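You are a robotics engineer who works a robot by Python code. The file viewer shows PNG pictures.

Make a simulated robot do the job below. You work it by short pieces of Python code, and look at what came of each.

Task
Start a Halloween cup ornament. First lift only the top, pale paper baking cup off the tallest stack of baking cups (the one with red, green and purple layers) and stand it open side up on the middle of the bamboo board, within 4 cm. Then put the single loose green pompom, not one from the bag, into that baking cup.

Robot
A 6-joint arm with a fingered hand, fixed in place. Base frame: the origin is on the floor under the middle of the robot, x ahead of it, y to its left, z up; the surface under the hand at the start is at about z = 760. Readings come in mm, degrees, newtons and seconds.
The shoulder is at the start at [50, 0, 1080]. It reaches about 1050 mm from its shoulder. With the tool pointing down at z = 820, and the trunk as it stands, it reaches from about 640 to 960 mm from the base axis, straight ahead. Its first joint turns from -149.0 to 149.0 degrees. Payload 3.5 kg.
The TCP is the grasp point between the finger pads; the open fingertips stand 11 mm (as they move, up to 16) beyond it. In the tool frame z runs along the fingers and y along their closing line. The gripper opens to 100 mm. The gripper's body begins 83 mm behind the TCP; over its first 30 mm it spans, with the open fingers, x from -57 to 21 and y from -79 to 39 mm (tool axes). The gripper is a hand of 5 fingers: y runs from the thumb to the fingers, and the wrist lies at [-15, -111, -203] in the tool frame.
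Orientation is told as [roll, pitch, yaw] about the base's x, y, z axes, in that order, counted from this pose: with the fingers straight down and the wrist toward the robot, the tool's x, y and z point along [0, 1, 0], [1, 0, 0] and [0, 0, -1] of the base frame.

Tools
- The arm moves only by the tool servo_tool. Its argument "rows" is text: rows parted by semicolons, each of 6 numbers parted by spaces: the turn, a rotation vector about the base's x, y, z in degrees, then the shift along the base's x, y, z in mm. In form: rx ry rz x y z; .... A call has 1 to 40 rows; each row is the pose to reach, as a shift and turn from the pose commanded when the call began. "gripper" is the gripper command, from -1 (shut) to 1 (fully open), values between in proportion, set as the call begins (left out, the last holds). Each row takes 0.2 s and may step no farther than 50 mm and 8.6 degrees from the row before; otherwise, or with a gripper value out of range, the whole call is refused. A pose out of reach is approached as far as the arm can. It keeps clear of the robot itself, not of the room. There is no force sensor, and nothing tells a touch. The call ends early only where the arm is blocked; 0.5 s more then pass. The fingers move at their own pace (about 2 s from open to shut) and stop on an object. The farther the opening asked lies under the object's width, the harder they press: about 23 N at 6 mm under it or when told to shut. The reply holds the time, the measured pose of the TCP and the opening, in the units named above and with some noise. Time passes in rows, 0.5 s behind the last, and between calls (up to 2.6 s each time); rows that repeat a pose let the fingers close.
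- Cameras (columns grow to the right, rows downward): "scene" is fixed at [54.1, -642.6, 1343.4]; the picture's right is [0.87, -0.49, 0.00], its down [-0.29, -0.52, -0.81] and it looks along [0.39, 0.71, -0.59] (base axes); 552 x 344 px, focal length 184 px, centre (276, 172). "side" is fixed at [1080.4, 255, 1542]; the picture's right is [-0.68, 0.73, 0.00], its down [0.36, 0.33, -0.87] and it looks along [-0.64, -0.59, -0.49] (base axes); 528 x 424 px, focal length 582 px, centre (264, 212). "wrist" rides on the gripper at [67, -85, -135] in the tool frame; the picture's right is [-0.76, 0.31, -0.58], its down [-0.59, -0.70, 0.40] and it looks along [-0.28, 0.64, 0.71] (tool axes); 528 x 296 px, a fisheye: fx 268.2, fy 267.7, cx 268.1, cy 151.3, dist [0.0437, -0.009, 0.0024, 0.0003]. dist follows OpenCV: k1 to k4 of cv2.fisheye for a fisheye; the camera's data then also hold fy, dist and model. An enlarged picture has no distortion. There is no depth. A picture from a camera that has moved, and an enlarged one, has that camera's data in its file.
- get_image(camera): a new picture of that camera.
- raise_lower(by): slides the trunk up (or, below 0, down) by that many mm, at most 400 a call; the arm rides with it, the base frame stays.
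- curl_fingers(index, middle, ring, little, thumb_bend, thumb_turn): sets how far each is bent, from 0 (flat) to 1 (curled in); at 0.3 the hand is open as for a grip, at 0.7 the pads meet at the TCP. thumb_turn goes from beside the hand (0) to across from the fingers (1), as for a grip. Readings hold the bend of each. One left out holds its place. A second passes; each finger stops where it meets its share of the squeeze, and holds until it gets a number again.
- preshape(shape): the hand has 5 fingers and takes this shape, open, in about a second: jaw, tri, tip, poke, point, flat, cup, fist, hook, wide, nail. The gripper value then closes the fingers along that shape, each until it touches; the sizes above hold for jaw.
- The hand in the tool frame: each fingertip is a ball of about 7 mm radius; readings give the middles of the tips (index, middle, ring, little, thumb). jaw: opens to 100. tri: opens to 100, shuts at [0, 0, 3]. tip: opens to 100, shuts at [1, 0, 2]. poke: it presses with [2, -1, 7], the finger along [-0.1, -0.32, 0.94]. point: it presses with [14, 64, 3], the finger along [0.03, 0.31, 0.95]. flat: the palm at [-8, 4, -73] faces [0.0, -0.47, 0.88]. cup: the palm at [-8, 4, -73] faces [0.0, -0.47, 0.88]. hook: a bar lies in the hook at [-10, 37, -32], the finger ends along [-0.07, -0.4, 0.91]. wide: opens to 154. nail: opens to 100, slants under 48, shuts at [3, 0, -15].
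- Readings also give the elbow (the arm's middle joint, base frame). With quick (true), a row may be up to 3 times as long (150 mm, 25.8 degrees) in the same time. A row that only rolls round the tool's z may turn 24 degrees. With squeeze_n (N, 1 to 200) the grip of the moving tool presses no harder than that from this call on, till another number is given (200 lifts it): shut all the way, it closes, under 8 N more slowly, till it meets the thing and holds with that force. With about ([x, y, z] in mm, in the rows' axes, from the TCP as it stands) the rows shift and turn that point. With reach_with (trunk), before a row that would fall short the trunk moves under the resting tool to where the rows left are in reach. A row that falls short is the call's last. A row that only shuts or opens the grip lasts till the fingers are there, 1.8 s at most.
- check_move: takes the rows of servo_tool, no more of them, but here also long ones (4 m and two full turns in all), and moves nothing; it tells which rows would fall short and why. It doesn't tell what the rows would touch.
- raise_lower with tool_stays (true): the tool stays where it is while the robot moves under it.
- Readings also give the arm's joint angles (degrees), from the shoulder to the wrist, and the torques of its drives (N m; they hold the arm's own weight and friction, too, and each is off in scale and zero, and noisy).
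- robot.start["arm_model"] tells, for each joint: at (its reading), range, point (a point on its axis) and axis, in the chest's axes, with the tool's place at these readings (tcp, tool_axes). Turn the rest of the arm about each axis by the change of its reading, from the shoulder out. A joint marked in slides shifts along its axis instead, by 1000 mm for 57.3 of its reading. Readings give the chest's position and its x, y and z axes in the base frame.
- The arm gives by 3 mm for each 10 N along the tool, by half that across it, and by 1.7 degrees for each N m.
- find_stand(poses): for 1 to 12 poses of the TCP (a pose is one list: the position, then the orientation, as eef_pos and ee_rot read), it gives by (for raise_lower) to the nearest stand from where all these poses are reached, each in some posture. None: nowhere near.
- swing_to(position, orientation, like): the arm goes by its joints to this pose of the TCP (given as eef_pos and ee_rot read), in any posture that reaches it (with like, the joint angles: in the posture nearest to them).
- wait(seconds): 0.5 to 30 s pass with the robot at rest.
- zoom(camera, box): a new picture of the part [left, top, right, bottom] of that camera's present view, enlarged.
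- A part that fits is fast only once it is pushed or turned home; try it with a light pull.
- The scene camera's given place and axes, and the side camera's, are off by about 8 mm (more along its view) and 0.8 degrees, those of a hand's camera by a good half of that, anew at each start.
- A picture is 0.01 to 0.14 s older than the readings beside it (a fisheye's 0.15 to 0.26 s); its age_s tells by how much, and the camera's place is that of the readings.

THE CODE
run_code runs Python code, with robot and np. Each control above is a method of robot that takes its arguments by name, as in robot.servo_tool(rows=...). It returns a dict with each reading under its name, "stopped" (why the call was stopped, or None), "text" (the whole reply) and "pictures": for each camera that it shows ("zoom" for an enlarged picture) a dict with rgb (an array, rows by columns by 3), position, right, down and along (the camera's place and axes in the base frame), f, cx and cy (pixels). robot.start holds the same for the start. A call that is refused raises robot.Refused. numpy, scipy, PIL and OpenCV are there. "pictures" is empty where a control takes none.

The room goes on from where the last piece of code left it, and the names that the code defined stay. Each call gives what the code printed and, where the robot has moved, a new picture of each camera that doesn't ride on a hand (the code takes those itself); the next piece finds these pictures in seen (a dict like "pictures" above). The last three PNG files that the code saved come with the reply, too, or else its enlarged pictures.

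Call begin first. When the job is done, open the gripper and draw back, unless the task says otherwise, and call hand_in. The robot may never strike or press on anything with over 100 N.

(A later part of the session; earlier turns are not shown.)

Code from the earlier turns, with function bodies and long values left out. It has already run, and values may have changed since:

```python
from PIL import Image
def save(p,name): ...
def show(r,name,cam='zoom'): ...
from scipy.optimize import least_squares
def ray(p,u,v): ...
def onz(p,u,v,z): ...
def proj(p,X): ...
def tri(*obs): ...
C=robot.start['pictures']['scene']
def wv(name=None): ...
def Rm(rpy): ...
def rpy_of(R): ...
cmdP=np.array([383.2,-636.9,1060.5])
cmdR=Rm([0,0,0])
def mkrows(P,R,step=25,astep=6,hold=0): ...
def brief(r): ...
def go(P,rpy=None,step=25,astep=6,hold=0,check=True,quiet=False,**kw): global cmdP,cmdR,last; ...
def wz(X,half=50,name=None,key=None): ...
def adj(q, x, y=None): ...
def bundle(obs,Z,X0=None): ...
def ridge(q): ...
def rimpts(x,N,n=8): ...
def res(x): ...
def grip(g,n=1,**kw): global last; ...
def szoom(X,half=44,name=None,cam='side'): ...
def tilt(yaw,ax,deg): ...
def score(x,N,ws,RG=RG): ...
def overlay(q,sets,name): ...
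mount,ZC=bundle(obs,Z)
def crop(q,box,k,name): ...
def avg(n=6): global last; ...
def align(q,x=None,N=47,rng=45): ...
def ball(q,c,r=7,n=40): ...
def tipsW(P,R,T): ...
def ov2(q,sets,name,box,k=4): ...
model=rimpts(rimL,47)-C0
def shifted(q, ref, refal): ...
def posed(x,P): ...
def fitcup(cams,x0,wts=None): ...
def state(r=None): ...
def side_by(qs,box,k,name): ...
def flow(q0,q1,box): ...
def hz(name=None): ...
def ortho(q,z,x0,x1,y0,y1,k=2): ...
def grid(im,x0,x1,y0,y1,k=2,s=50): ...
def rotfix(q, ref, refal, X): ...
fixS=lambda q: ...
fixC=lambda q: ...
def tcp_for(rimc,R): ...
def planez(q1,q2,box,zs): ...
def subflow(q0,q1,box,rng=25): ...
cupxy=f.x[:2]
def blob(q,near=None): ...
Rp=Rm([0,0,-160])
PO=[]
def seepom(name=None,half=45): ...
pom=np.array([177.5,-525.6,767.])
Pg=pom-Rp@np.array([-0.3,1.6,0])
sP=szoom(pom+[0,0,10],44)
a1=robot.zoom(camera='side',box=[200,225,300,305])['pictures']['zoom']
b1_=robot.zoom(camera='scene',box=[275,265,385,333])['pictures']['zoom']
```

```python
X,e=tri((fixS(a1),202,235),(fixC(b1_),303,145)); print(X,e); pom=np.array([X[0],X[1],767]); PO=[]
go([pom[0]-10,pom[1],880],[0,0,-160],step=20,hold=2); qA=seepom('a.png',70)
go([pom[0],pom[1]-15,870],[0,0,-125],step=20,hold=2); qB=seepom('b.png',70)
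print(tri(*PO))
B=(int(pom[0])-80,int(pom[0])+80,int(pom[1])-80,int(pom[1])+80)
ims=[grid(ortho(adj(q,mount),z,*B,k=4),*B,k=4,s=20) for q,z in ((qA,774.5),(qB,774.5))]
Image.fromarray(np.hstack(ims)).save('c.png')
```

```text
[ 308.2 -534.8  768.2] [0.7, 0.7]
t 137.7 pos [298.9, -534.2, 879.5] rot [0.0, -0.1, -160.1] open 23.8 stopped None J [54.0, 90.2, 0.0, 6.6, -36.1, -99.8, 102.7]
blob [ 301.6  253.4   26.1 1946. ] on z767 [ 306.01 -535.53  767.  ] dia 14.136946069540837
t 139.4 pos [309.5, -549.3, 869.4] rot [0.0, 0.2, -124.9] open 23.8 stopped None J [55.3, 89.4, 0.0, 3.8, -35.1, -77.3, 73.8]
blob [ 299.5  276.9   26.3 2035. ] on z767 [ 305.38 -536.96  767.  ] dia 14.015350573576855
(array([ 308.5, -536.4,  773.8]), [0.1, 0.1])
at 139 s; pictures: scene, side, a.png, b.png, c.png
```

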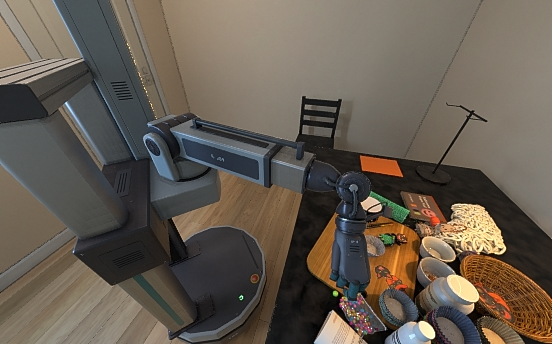

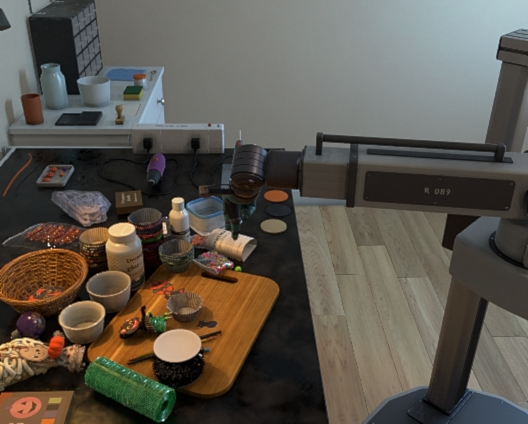

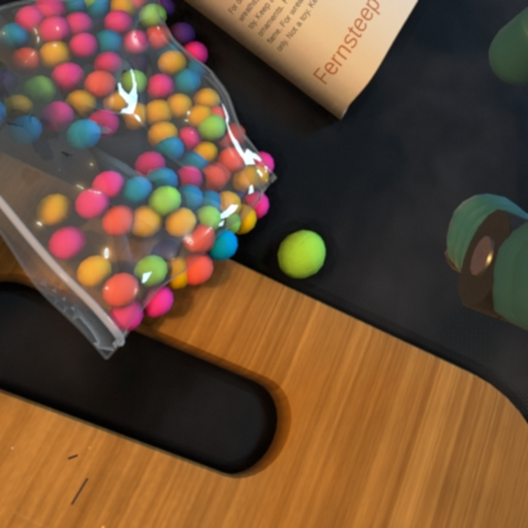

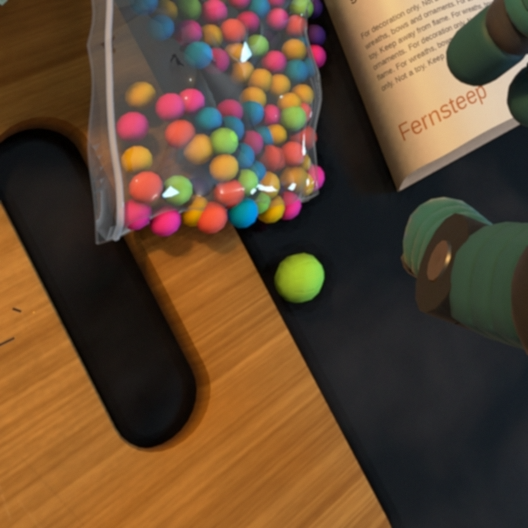

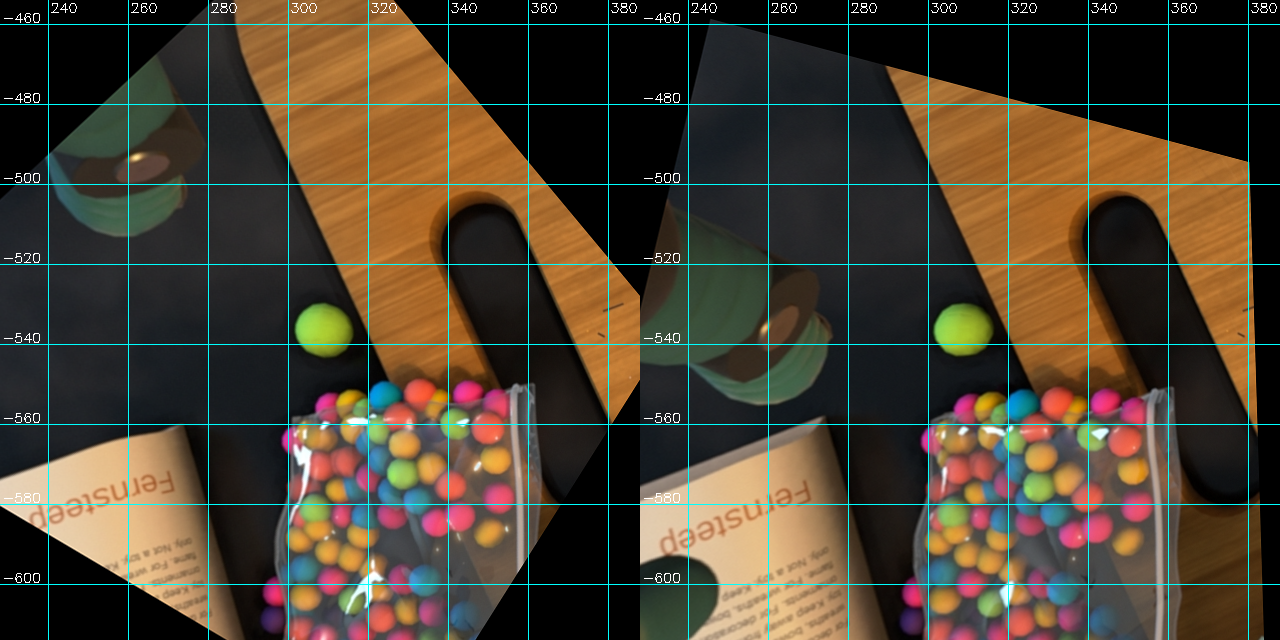

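```python
A_,B_=adj(qA,mount),adj(qB,mount); S_,C_=fixS(a1),fixC(b1_)
for nm,a,b,s,c in [('pom',(301.6,253.4),(299.5,276.9),(202,235),(303,145)),('pink',(256,205),(287,205),(169,207),(335,177)),('yel',(243,220),(271,208),(159,216),(343,168)),('blue',(224,244),(244,212),(143,217),(358,149)),('red',(199,269),(212,217),(127,226),(368,140)),('pink2',(159,301),(166,221),(106,236),(385,128))]:
    print(nm,tri((A_,*a),(B_,*b),(S_,*s),(C_,*c)))
print('corner',tri((A_,276,177),(B_,317,197),(S_,177,203),(C_,322,200)))
print('card',tri((A_,341,117),(B_,399,191),(S_,228,193),(C_,290,228)))
print('table edge',[onz(fixC(C),*uv,760).round(0) for uv in ((268,343),(290,248),(310,160))])
last=robot.preshape(shape='tip'); 
go([300,-520,880],[0,0,-130],step=20)
grip(-0.52,8); grip(-0.52,3)
szoom([300,-520,905],44,'a.png'); szoom([300,-520,905],46,'b.png','scene'); hz('c.png')
```

```text
pom (array([ 307.2, -535.7,  768.7]), [0.4, 1.4, 1.4, 1.3])
pink (array([ 309.7, -555.6,  773.6]), [0.5, 1.0, 0.9, 0.6])
yel (array([ 315.8, -554.8,  773.8]), [0.1, 1.3, 0.9, 0.8])
blue (array([ 326.3, -553.3,  780. ]), [0.7, 1.4, 1.4, 1.2])
red (array([ 335. , -552.9,  779.8]), [0.9, 1.4, 1.7, 1.0])
pink2 (array([ 347.1, -553.1,  780.7]), [0.9, 1.3, 1.7, 1.0])
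corner (array([ 298.6, -559. ,  768.8]), [0.9, 0.2, 1.4, 0.9])
card (array([ 271. , -558.7,  766. ]), [2.7, 2.4, 4.6, 3.9])
table edge [array([  97., -534.,  760.]), array([ 274., -353.,  760.]), array([685.,  70., 760.])]
t 141.2 pos [301.0, -520.9, 878.9] rot [0.3, 0.0, -130.0] open 99.9 stopped None J [53.6, 90.3, 0.0, 2.6, -36.3, -81.9, 79.1]
g -0.52 open 23.2 bend [0.59, 0.91, 0.94, 0.96, 0.61, 1.0] tips [[0.0, 17.9, 3.7], [-8.9, -13.1, -32.3], [-22.9, -16.6, -41.5], [-33.5, -15.0, -47.9], [-0.1, -19.5, 3.2]] pos [300.6, -520.6, 878.7] None
g -0.52 open 24.8 bend [0.59, 0.91, 0.94, 0.96, 0.61, 1.0] tips [[1.1, 19.0, 4.4], [-8.9, -13.1, -32.3], [-22.9, -16.6, -41.5], [-33.5, -15.0, -47.9], [-0.1, -19.5, 3.2]] pos [300.6, -520.6, 878.7] None
at 146 s; pictures: scene, side, a.png, b.png, c.png
```

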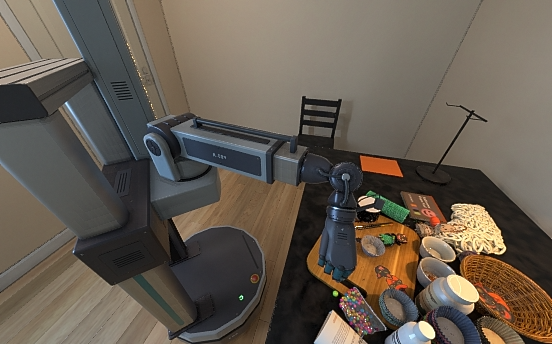

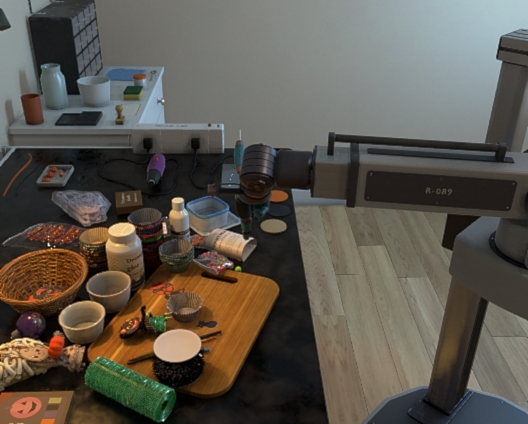

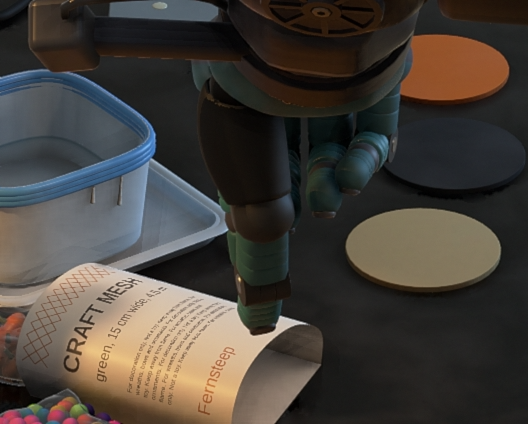

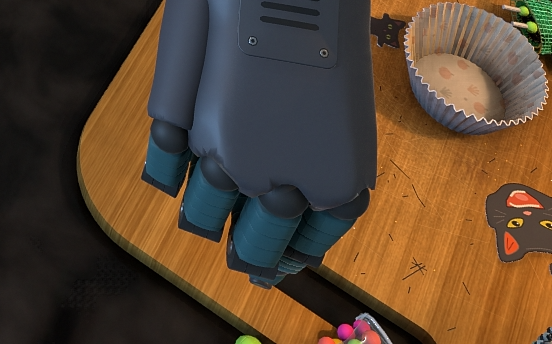

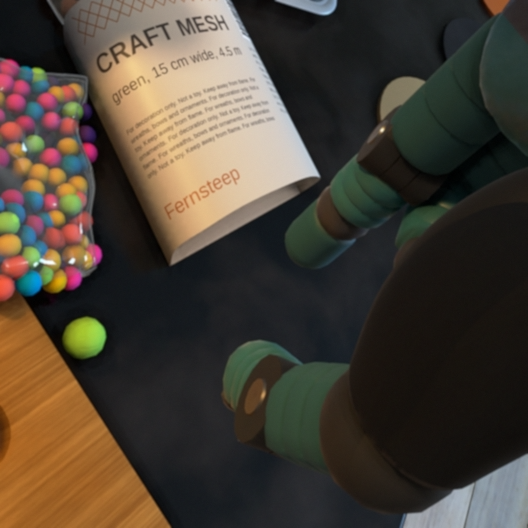

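```python
pom=np.array([306.3,-536,767.])
for yaw in (-65,-72,-80):
    print(yaw,robot.find_stand(poses=[[pom[0],pom[1],772,0,0,yaw],[pom[0],pom[1],830,0,0,yaw]])['text'], '|',robot.find_stand(poses=[[pom[0],pom[1],772,0,0,yaw]])['text'], '|',robot.find_stand(poses=[[pom[0],pom[1],772,0,0,yaw],[pom[0],pom[1],860,0,0,yaw],[497,-496,860,0,0,yaw],[497,-496,790,0,0,yaw]])['text'])
print(robot.check_move(rows=mkrows([pom[0],pom[1],850],Rm([0,0,-72])))['text'])
print(last['text'])
```

```text
-65 by: 0.0 | by: 0.0 | by: 0.0
-72 by: 0.0 | by: 0.0 | by: 0.0
-80 by: 0.0 | by: 0.0 | by: 0.0
every row is in reach
fingertips at the last pose, as now bent (base frame): [[313.0, -553.0, 846.0], [295.0, -527.0, 882.0], [280.0, -526.0, 891.0], [271.0, -530.0, 899.0], [301.0, -516.0, 847.0]]
time_s: 145.8
eef_pos: [300.6, -520.6, 878.7]
ee_rot: [0.2, 0.1, -130.0]
opening: 24.8
shape: tip
bend: [0.59, 0.91, 0.94, 0.96, 0.61, 1.0]
fingertips: [[1.1, 19.0, 4.4], [-8.9, -13.1, -32.3], [-22.9, -16.6, -41.5], [-33.5, -15.0, -47.9], [-0.1, -19.5, 3.2]]
joint angles: [53.6, 90.2, 0.0, 2.6, -36.3, -82.0, 79.0]
joint torques: [-0.03, 13.11, 1.73, 0.71, -0.94, 0.27, -0.4]
elbow: [302.0, -342.7, 1085.4]
joints allow a turn about the tool's z of: [60.0, -20.0]
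trunk travel left (down, up): [-575.0, 135.0]
chest position: [-1.1, -0.4, 1080.2]
chest axes: [[1.0, 0.0, 0.0012], [0.0, 1.0, 0.0004], [-0.0012, -0.0004, 1.0]]
at 146 s; pictures: scene, side
```

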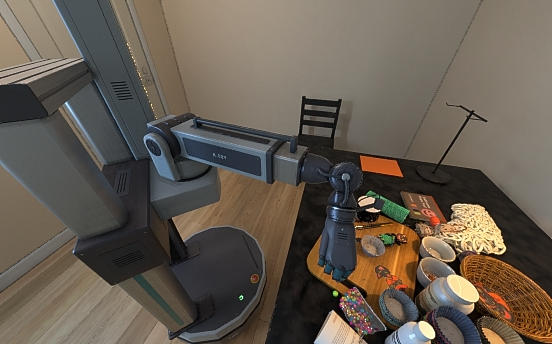

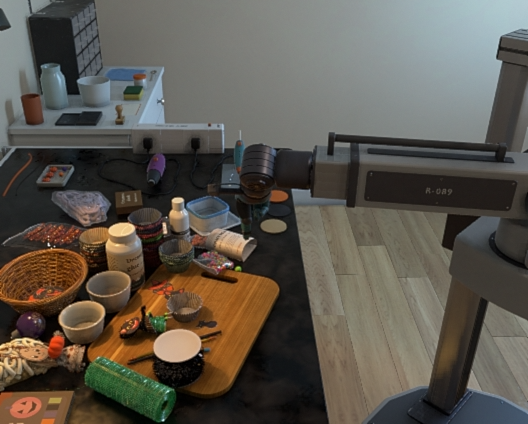

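```python
Rq=Rm([0,0,-73])
go([pom[0],pom[1],860],Rq,step=20,quiet=True)
grip(-0.62,6)
go([pom[0],pom[1],820],step=8,hold=2); TW=state()
PO=[]; qC=seepom('c.png',70); sQ=szoom(pom+[0,0,45],50,'a.png'); cQ=szoom(pom+[0,0,40],50,'b.png','scene')
```

```text
g -0.62 open 17.0 bend [0.62, 0.91, 0.94, 0.96, 0.63, 1.0] tips [[1.3, 16.3, 2.6], [-9.0, -10.8, -33.2], [-23.7, -17.1, -41.3], [-33.5, -15.0, -47.9], [0.6, -17.0, 2.7]] pos [308.1, -537.0, 860.5] None
t 151.7 pos [306.9, -536.8, 820.5] rot [0.1, 0.3, -72.8] open 17.1 stopped None J [64.0, 83.3, 0.0, 0.3, -7.2, -47.0, 11.9]
open 17.1 tipsW [[313.0, -552.0, 817.8], [295.1, -529.3, 853.7], [302.4, -520.4, 817.9]]
blob [ 286.5  235.    30.8 2793. ] on z767 [ 305.36 -536.65  767.  ] dia 13.832754522700684
at 152 s; pictures: scene, side, c.png, a.png, b.png
```

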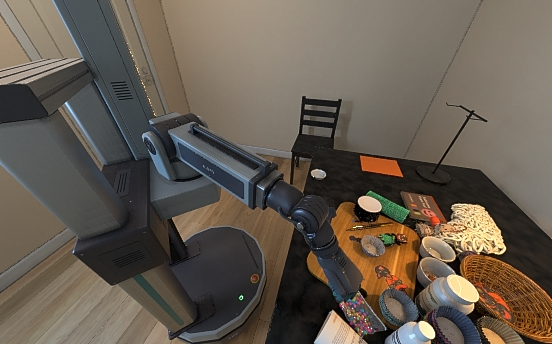

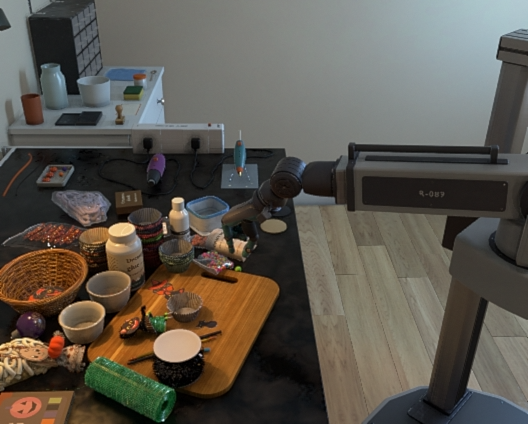

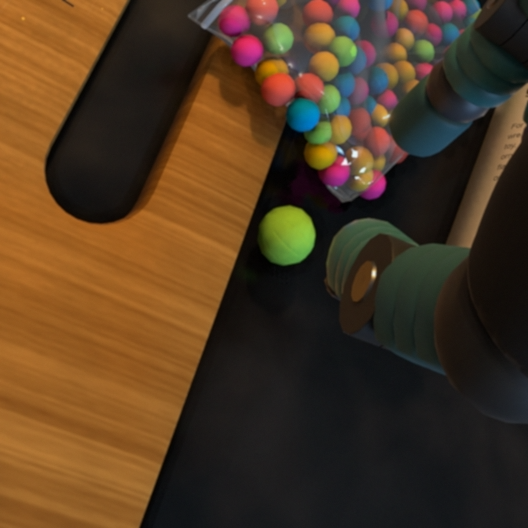

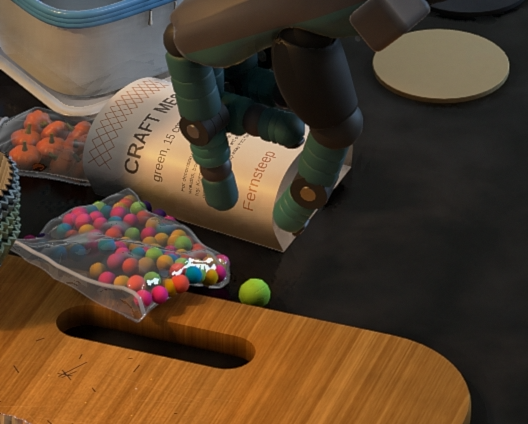

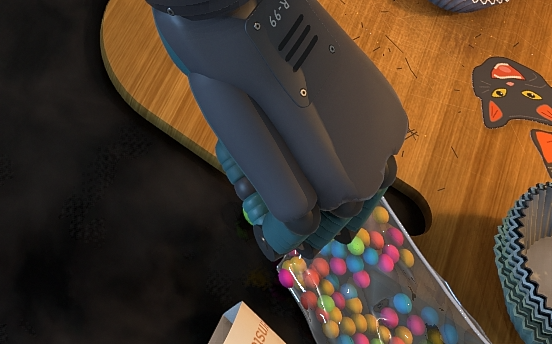

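```python
print(tri((A_,301.6,253.4),(B_,299.5,276.9),*PO))
def toolrel(X,q): return cmdR.T@(np.array(X)-(q['position']-cmdR@np.array([67,-85,-135.])))
pom=np.array([305.8,-536.3,767.3])
Pg=pom-Rq@np.array([0.7,0.6,0])
go([Pg[0]-0.5,Pg[1]+0.5,800],step=5,quiet=True)
go([Pg[0]-0.5,Pg[1]+0.5,786],step=3,hold=2); TW=state()
qD=seepom(None,50); sR=szoom(pom+[0,0,10],44); 
qd=adj(qD,mount)
ov2(qd,[(ball(qd,c),(255,255,0)) for c in TW[[0,2]]]+[(ball(qd,pom),(255,0,0))],'c.png',(0,0,528,528),2)
crop(sR,(160,100,380,300),4,'a.png')
print('pom in tool',toolrel(onz(qd,*PO[-1][1:],767.3),qD))
```

```text
(array([ 305.9, -536.2,  768. ]), [0.7, 0.7, 0.4])
t 154.6 pos [304.8, -535.7, 785.6] rot [0.1, 0.3, -72.8] open 17.1 stopped None J [64.2, 79.2, 0.0, 0.6, -7.5, -42.9, 12.4]
open 17.1 tipsW [[310.9, -550.9, 782.9], [293.0, -528.2, 818.8], [300.3, -519.3, 783.0]]
blob [ 264.1  244.4   50.7 7327. ] on z767 [ 306.33 -536.39  767.  ] dia 13.350154722839665
pom in tool [ 2.07  2.22 17.6 ]
at 155 s; pictures: scene, side, c.png, a.png
```

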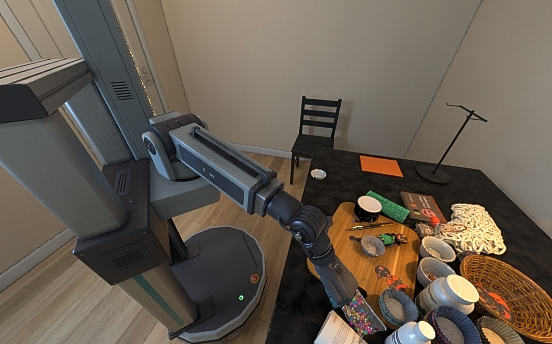

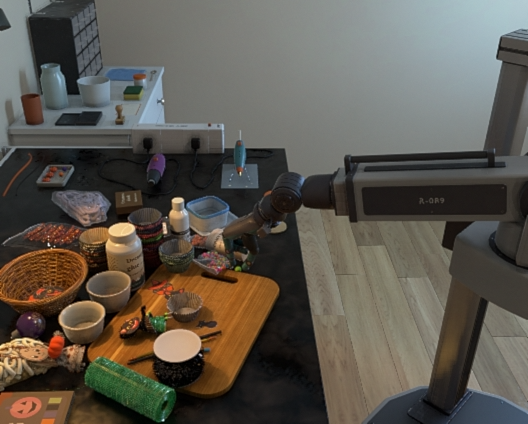

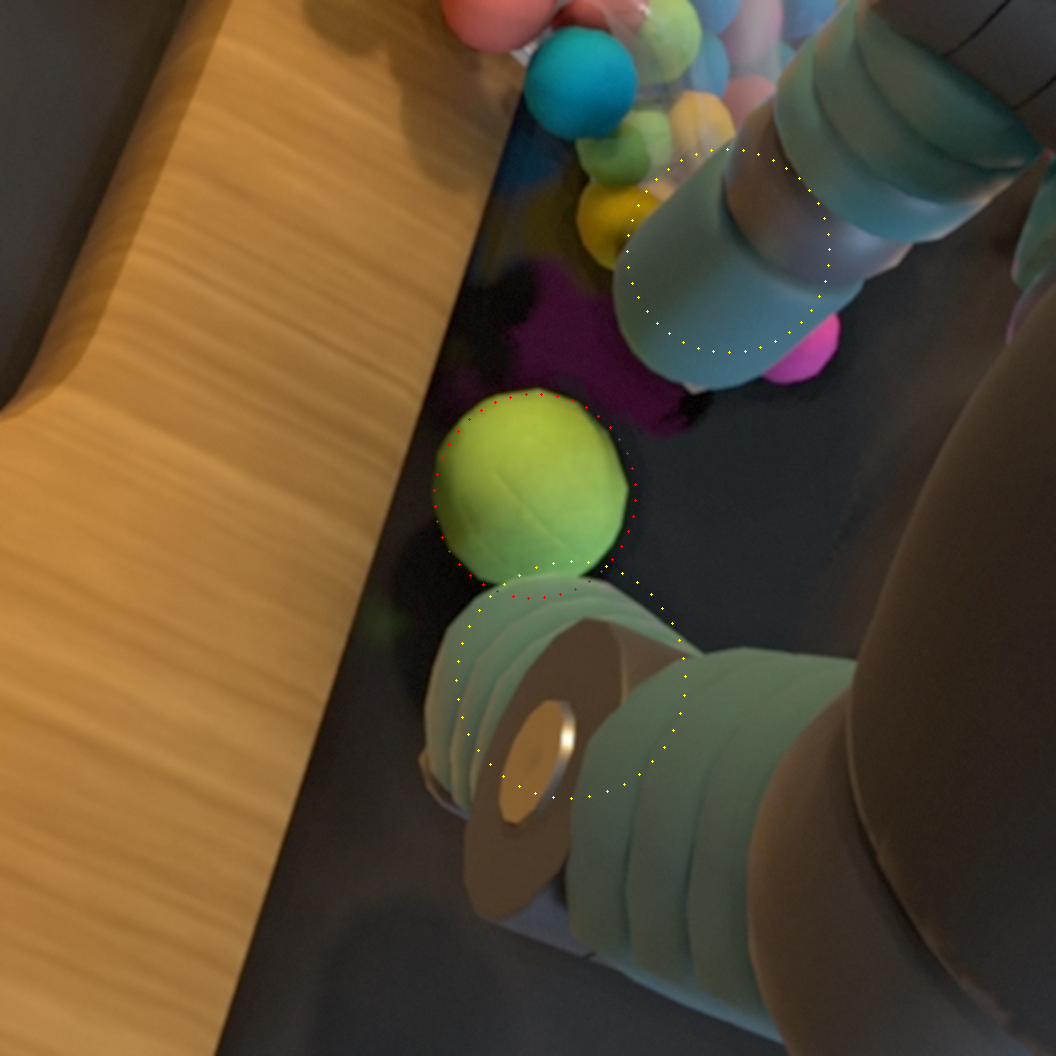

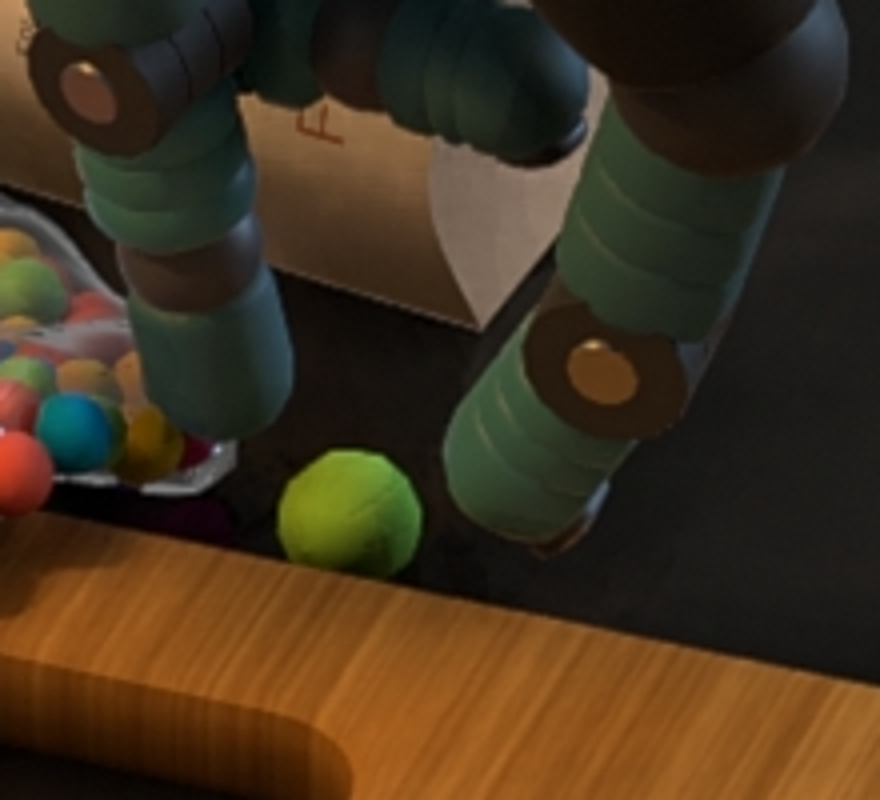

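```python
pm=onz(qd,265,244.5,767.3); sr=fixS(sR); d=np.array([160+350/4,100+517/4])-proj(sr,pm)[0]; print('side shift',d)
sr['cx']=sr['cx']+d[0]; sr['cy']=sr['cy']+d[1]
I,e1=tri((qd,358,143),(sr,160+218/4,100+364/4)); T,e2=tri((qd,271.5,346.5),(sr,160+517/4,100+468/4))
print(pm,I,e1,T,e2); print('index rel (tool)',Rq.T@(I-pm),'thumb rel',Rq.T@(T-pm))
nb=np.array([-0.91,-0.414]); print('edge dist',[(X[:2]-[300,-493])@nb for X in (pm,I,T)])
```

```text
side shift [-2.74  1.58]
[ 306.3 -536.3  767.3] [ 308.9 -551.2  779.4] [0.2, 0.2] [ 299.1 -520.7  776.8] [0.1, 0.1]
index rel (tool) [ -1.87  15.01 -12.1 ] thumb rel [ -2.33 -17.02  -9.5 ]
edge dist [np.float64(12.18843967080787), np.float64(15.995800000000038), np.float64(12.286799999999998)]
at 155 s; pictures: none, as the robot has not moved
```

```python
go(cmdP+[1.6,-0.6,0],hold=1,check=False,quiet=True)
Ss=[sR]
for z in (781,777.5,774.5):
    go([cmdP[0],cmdP[1],z],step=1.5,hold=2,check=False); TW=state()
    s=szoom(np.array([305.8,-536.3,777.3]),44); Ss.append(s)
    b=blob(s,(247,229)); print('pom in side',np.round(b,1),'bag',subflow(sR,s,(70,195,180,235),10))
    if np.hypot(b[0]-247.5,b[1]-229)>5: break
side_by(Ss[1:],(170,140,330,280),3,'a.png'); qE=wz(pom,50,'c.png')
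```

```text
t 156.7 pos [307.5, -535.6, 779.7] rot [0.1, 0.3, -72.8] open 18.0 stopped None J [64.0, 78.8, 0.0, 0.7, -7.8, -42.5, 12.8]
open 18.0 tipsW [[313.1, -551.6, 776.4], [295.7, -528.1, 812.9], [303.0, -519.2, 777.1]]
pom in side [247.3 229.   18.8 839. ] bag (-10.0, -3.0, 0.16)
t 157.8 pos [308.3, -534.4, 778.0] rot [0.1, 0.3, -72.8] open 18.1 stopped None J [64.0, 78.4, 0.0, 0.7, -7.9, -42.2, 12.9]
open 18.1 tipsW [[314.0, -551.0, 775.2], [296.5, -526.9, 811.2], [303.8, -518.0, 775.4]]
pom in side [248.2 229.5  18.8 826. ] bag (-8.7, -1.2, 0.18)
t 158.7 pos [306.0, -534.3, 774.8] rot [0.1, 0.2, -72.8] open 18.1 stopped None J [64.0, 78.1, 0.0, 0.7, -7.9, -41.9, 12.9]
open 18.1 tipsW [[311.7, -550.9, 772.0], [294.2, -526.8, 808.0], [301.5, -517.9, 772.2]]
pom in side [247.2 229.   18.2 835. ] bag (-7.3, -1.2, 0.14)
at 159 s; pictures: scene, side, a.png, c.png
```

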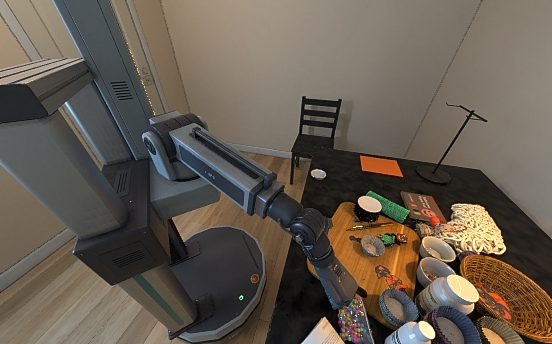

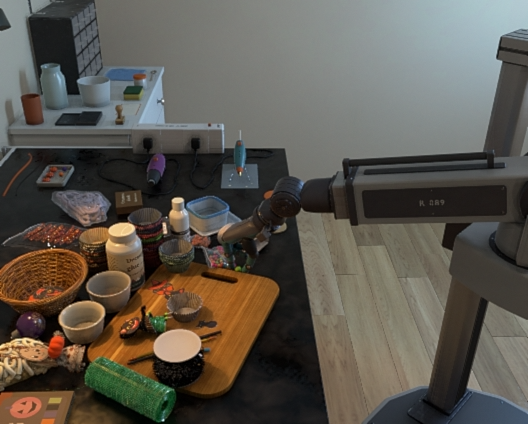

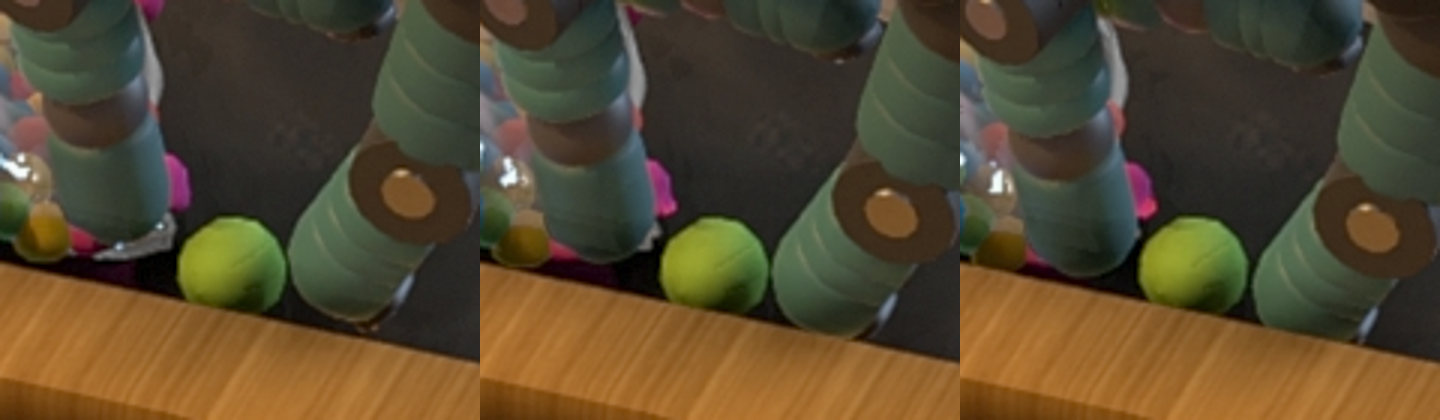

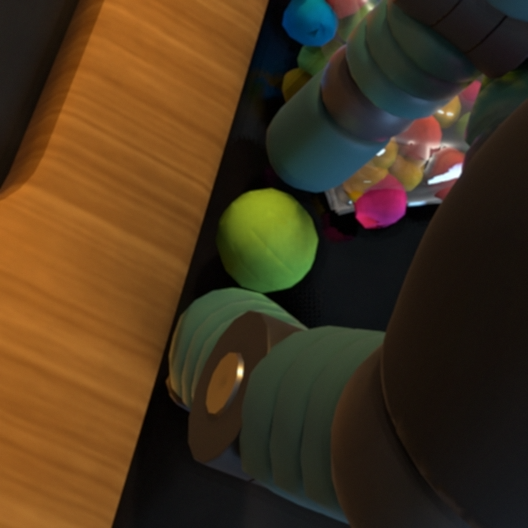

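```python
a2=robot.zoom(camera='side',box=[165,205,285,301])['pictures']['zoom']; save(a2,'a.png')
b2=robot.zoom(camera='scene',box=[285,270,403,344])['pictures']['zoom']; save(b2,'b.png')
wv('c.png')
```

```text
at 159 s; pictures: a.png, b.png, c.png
```

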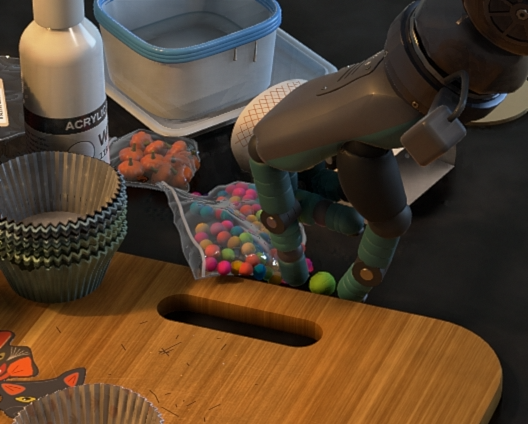

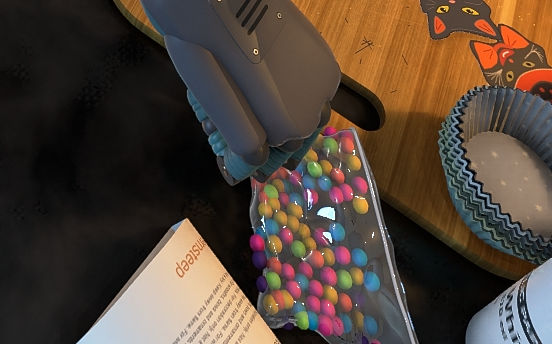

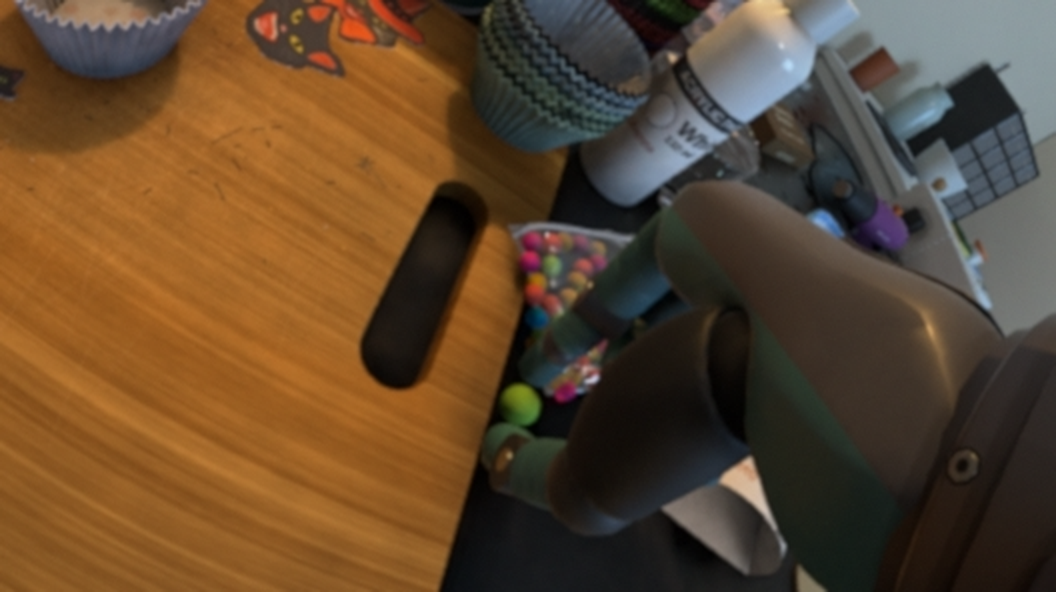

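```python
go([cmdP[0],cmdP[1],773],hold=2,check=False)
for i in range(2): grip(-0.95,3,squeeze_n=2)
s1_=szoom(np.array([305.8,-536.3,777.3]),44); q1=hz()
go(cmdP+[0,0,8],step=2,hold=2,check=False); state()
s2_=szoom(np.array([305.8,-536.3,777.3]),44); q2=hz('c.png')
side_by([s1_,s2_],(170,140,330,280),4,'a.png'); print(blob(q1,(290,390)),blob(q2,(290,390)))
```

```text
t 159.5 pos [307.4, -534.4, 774.5] rot [0.1, 0.2, -72.8] open 18.0 stopped None J [64.0, 78.0, 0.0, 0.8, -8.0, -41.7, 13.0]
g -0.95 open 21.6 bend [0.64, 0.94, 0.96, 0.98, 0.64, 1.0] tips [[0.9, 15.5, 3.1], [-8.0, -13.3, -35.7], [-22.7, -17.7, -43.6], [-32.7, -16.8, -51.8], [0.5, -15.2, 2.7]] pos [307.5, -534.5, 774.3] None
g -0.95 open 21.3 bend [0.65, 0.94, 0.96, 0.98, 0.64, 1.0] tips [[0.9, 15.5, 3.1], [-9.1, -13.0, -36.8], [-23.4, -17.8, -45.0], [-32.7, -16.8, -51.8], [0.5, -15.2, 2.7]] pos [307.4, -534.5, 774.2] None
t 162.9 pos [306.9, -534.6, 780.8] rot [0.1, 0.3, -72.8] open 21.3 stopped None J [64.0, 78.8, 0.0, 0.7, -7.8, -42.6, 12.8]
open 21.3 tipsW [[311.9, -547.7, 777.7], [294.4, -525.1, 817.7], [302.6, -521.4, 778.6]]
(290.8787841796875, 297.18939208984375, 29.682600021362305, 2238) (289.0, 299.5, 30.26972007751465, 2336)
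at 163 s; pictures: scene, side, c.png, a.png
```

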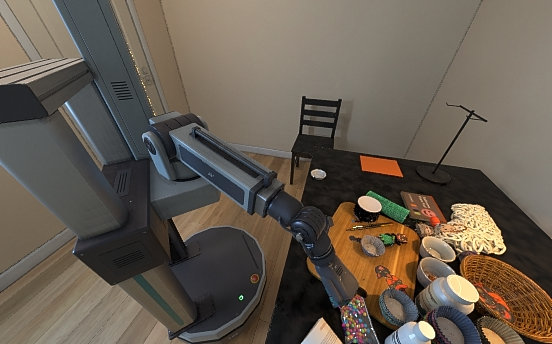

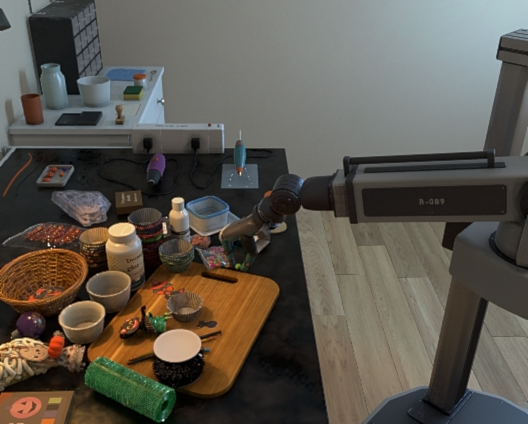

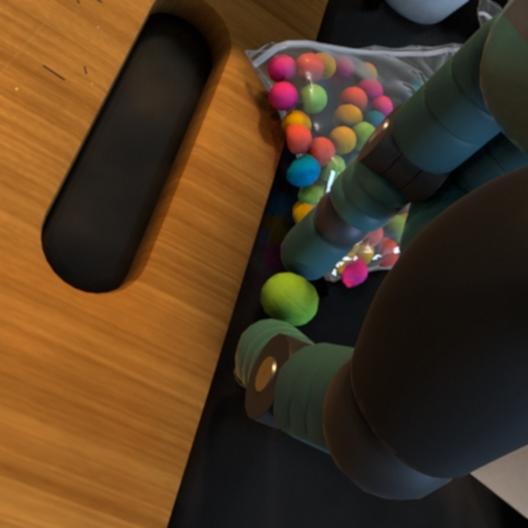

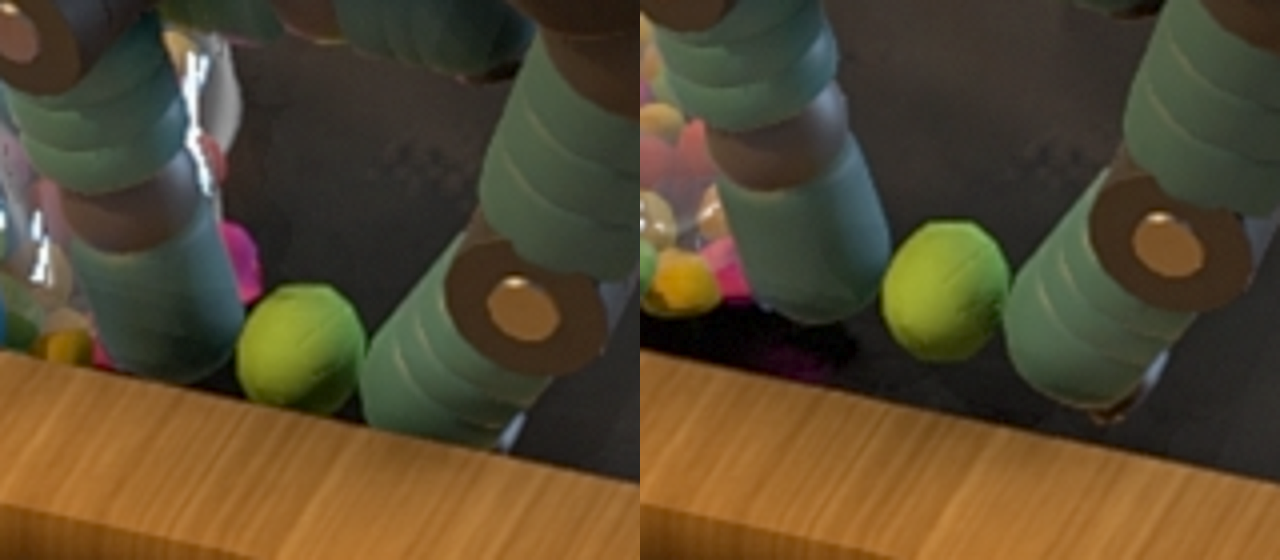

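```python
go(cmdP+[0,0,15],step=3,quiet=True,check=False)
go([cmdP[0]+10,cmdP[1],850],step=8,quiet=True)
print(blob(hz(),(290,299)))
Pc=np.array([*cupxy,0])+Rq@np.array([-0.5,4,0])
go([Pc[0],Pc[1],850],step=12,hold=2)
h=hz('c.png'); print(blob(h,(290,299)))
szoom([497,-496,810],44,'a.png')
hc=adj(h,mount)
ov2(hc,[(model+[*cupxy,805.5],(0,255,0))],'b.png',(0,0,528,528),2)
```

```text
(288.3999938964844, 299.79998779296875, 28.917234420776367, 2265)
t 169.8 pos [499.8, -497.3, 849.6] rot [0.0, 0.3, -72.8] open 21.3 stopped None J [44.5, 87.3, 0.0, 4.9, -20.2, -55.6, 35.0]
(288.9389343261719, 298.9694519042969, 29.478471755981445, 2322)
at 170 s; pictures: scene, side, c.png, a.png, b.png
```

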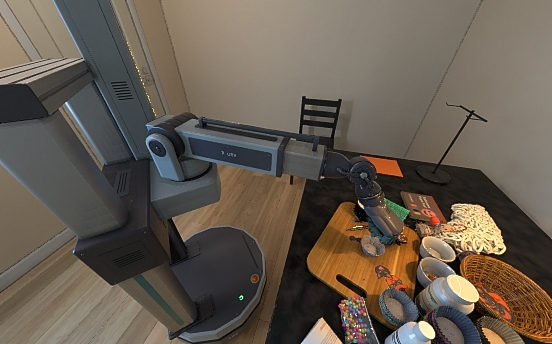

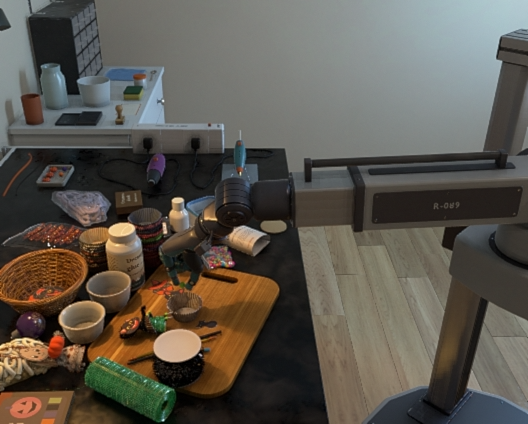

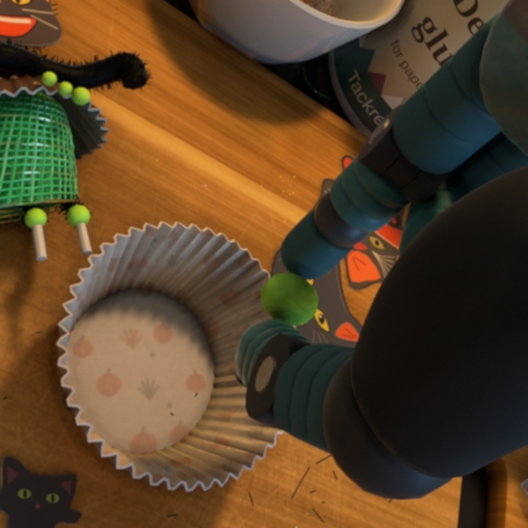

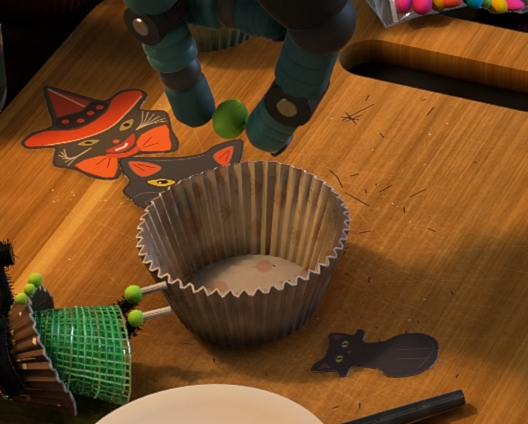

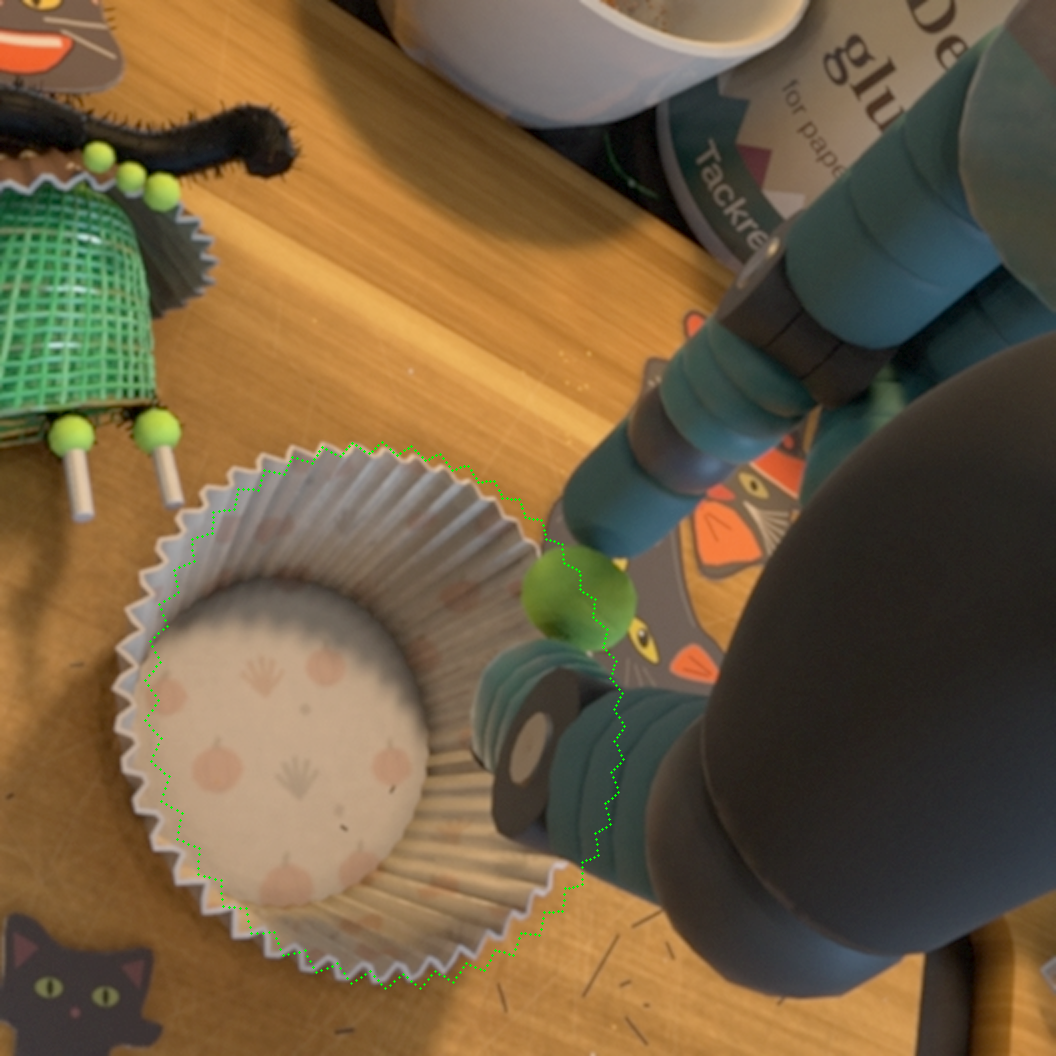

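```python
def cuprel(h,pts,z=805.5):
    hc=adj(h,mount); P=np.array([onz(hc,u,v,z) for u,v in pts])
    f=least_squares(lambda c:np.hypot(P[:,0]-c[0],P[:,1]-c[1])-c[2],[500,-490,35]); print('cup',f.x)
    return toolrel([f.x[0],f.x[1],z],h)
rel=cuprel(h,[(180,224),(120,238),(72,295),(61,350),(80,420),(130,470),(190,488),(250,462),(278,434),(262,268),(225,237)]); print(rel)
corr=Rq@np.array([rel[0]-0.0,rel[1]+4,0]); print(corr)
go(cmdP+[corr[0],corr[1],-30],step=8,quiet=True)
go([cmdP[0],cmdP[1],806],step=4,hold=2); sa=szoom([497,-496,800],44); ha=hz()
go([cmdP[0],cmdP[1],798],step=2,hold=2); sb_=szoom([497,-496,800],44); hb=hz('c.png')
side_by([sa,sb_],(110,60,400,350),2,'a.png'); print(subflow(sa,sb_,(180,260,300,310),10))
```

```text
cup [ 499.64 -493.1    33.99]
[ 3.34 -3.87 44.5 ]
[3.23 0.85 0.  ]
t 172.3 pos [501.0, -498.0, 804.5] rot [0.1, 0.3, -72.8] open 21.3 stopped None J [44.4, 82.9, 0.0, 5.2, -21.3, -51.5, 37.0]
t 173.7 pos [502.0, -498.3, 799.0] rot [0.1, 0.3, -72.8] open 21.3 stopped None J [44.4, 82.2, 0.0, 5.3, -21.6, -50.8, 37.4]
(-0.0, 0.1, 0.96)
at 174 s; pictures: scene, side, c.png, a.png
```

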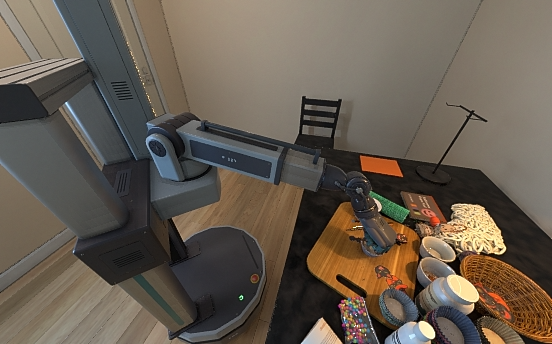

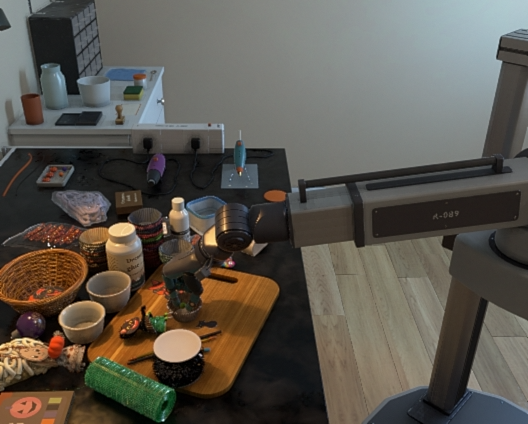

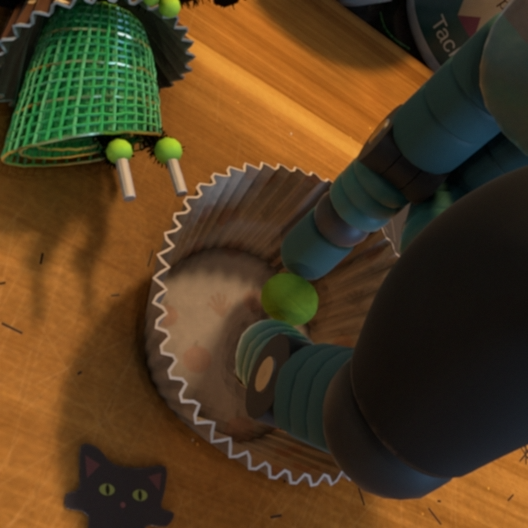

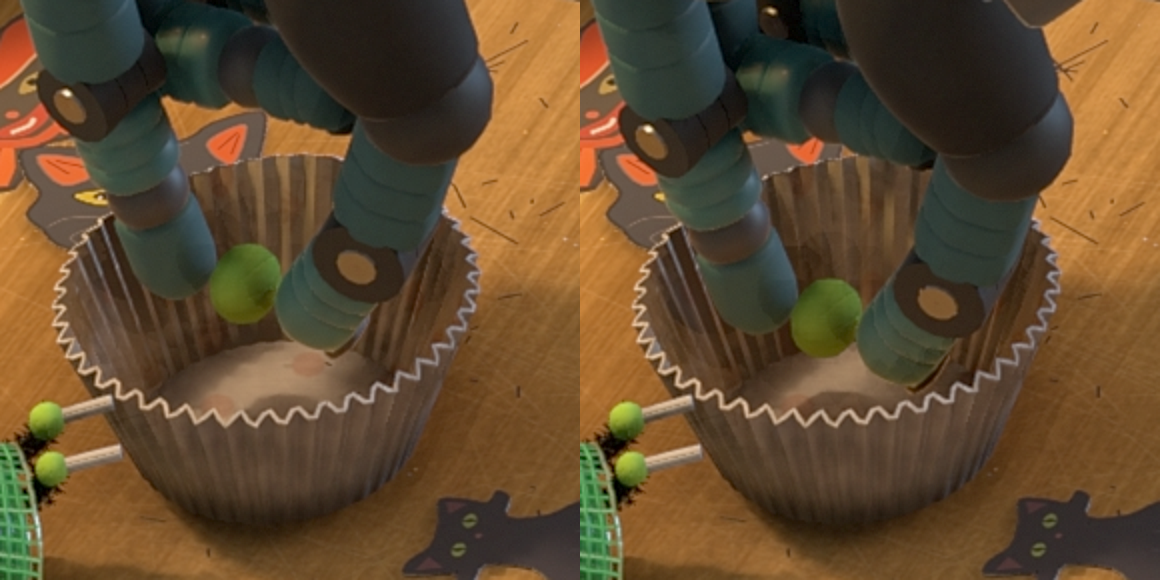

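```python
go([cmdP[0],cmdP[1],794],step=1.5,hold=2); sc_=szoom([497,-496,800],44); print(subflow(sa,sc_,(180,260,300,310),10))
grip(-0.56,4); hd=hz('a.png')
go(cmdP+[0,0,20],step=4,quiet=True)
go([cmdP[0],cmdP[1],880],step=12,hold=2)
wq=wz([498,-494,795],60,'c.png'); szoom([497,-496,800],44,'b.png')
```

```text
t 174.8 pos [500.1, -497.4, 794.8] rot [0.1, 0.3, -72.8] open 21.3 stopped None J [44.5, 81.8, 0.0, 5.3, -21.6, -50.5, 37.5]
(0.0, 0.1, 0.94)
g -0.56 open 24.6 bend [0.65, 0.94, 0.96, 0.98, 0.63, 1.0] tips [[1.7, 14.3, 2.9], [-9.1, -13.0, -36.8], [-22.9, -17.8, -44.3], [-32.7, -16.8, -51.8], [0.3, -16.1, 2.2]] pos [500.1, -497.4, 794.8] None
t 179.3 pos [501.4, -499.6, 880.5] rot [0.1, 0.3, -72.8] open 21.4 stopped None J [44.5, 90.4, 0.0, 5.0, -19.5, -58.5, 33.8]
at 179 s; pictures: scene, side, a.png, c.png, b.png
```

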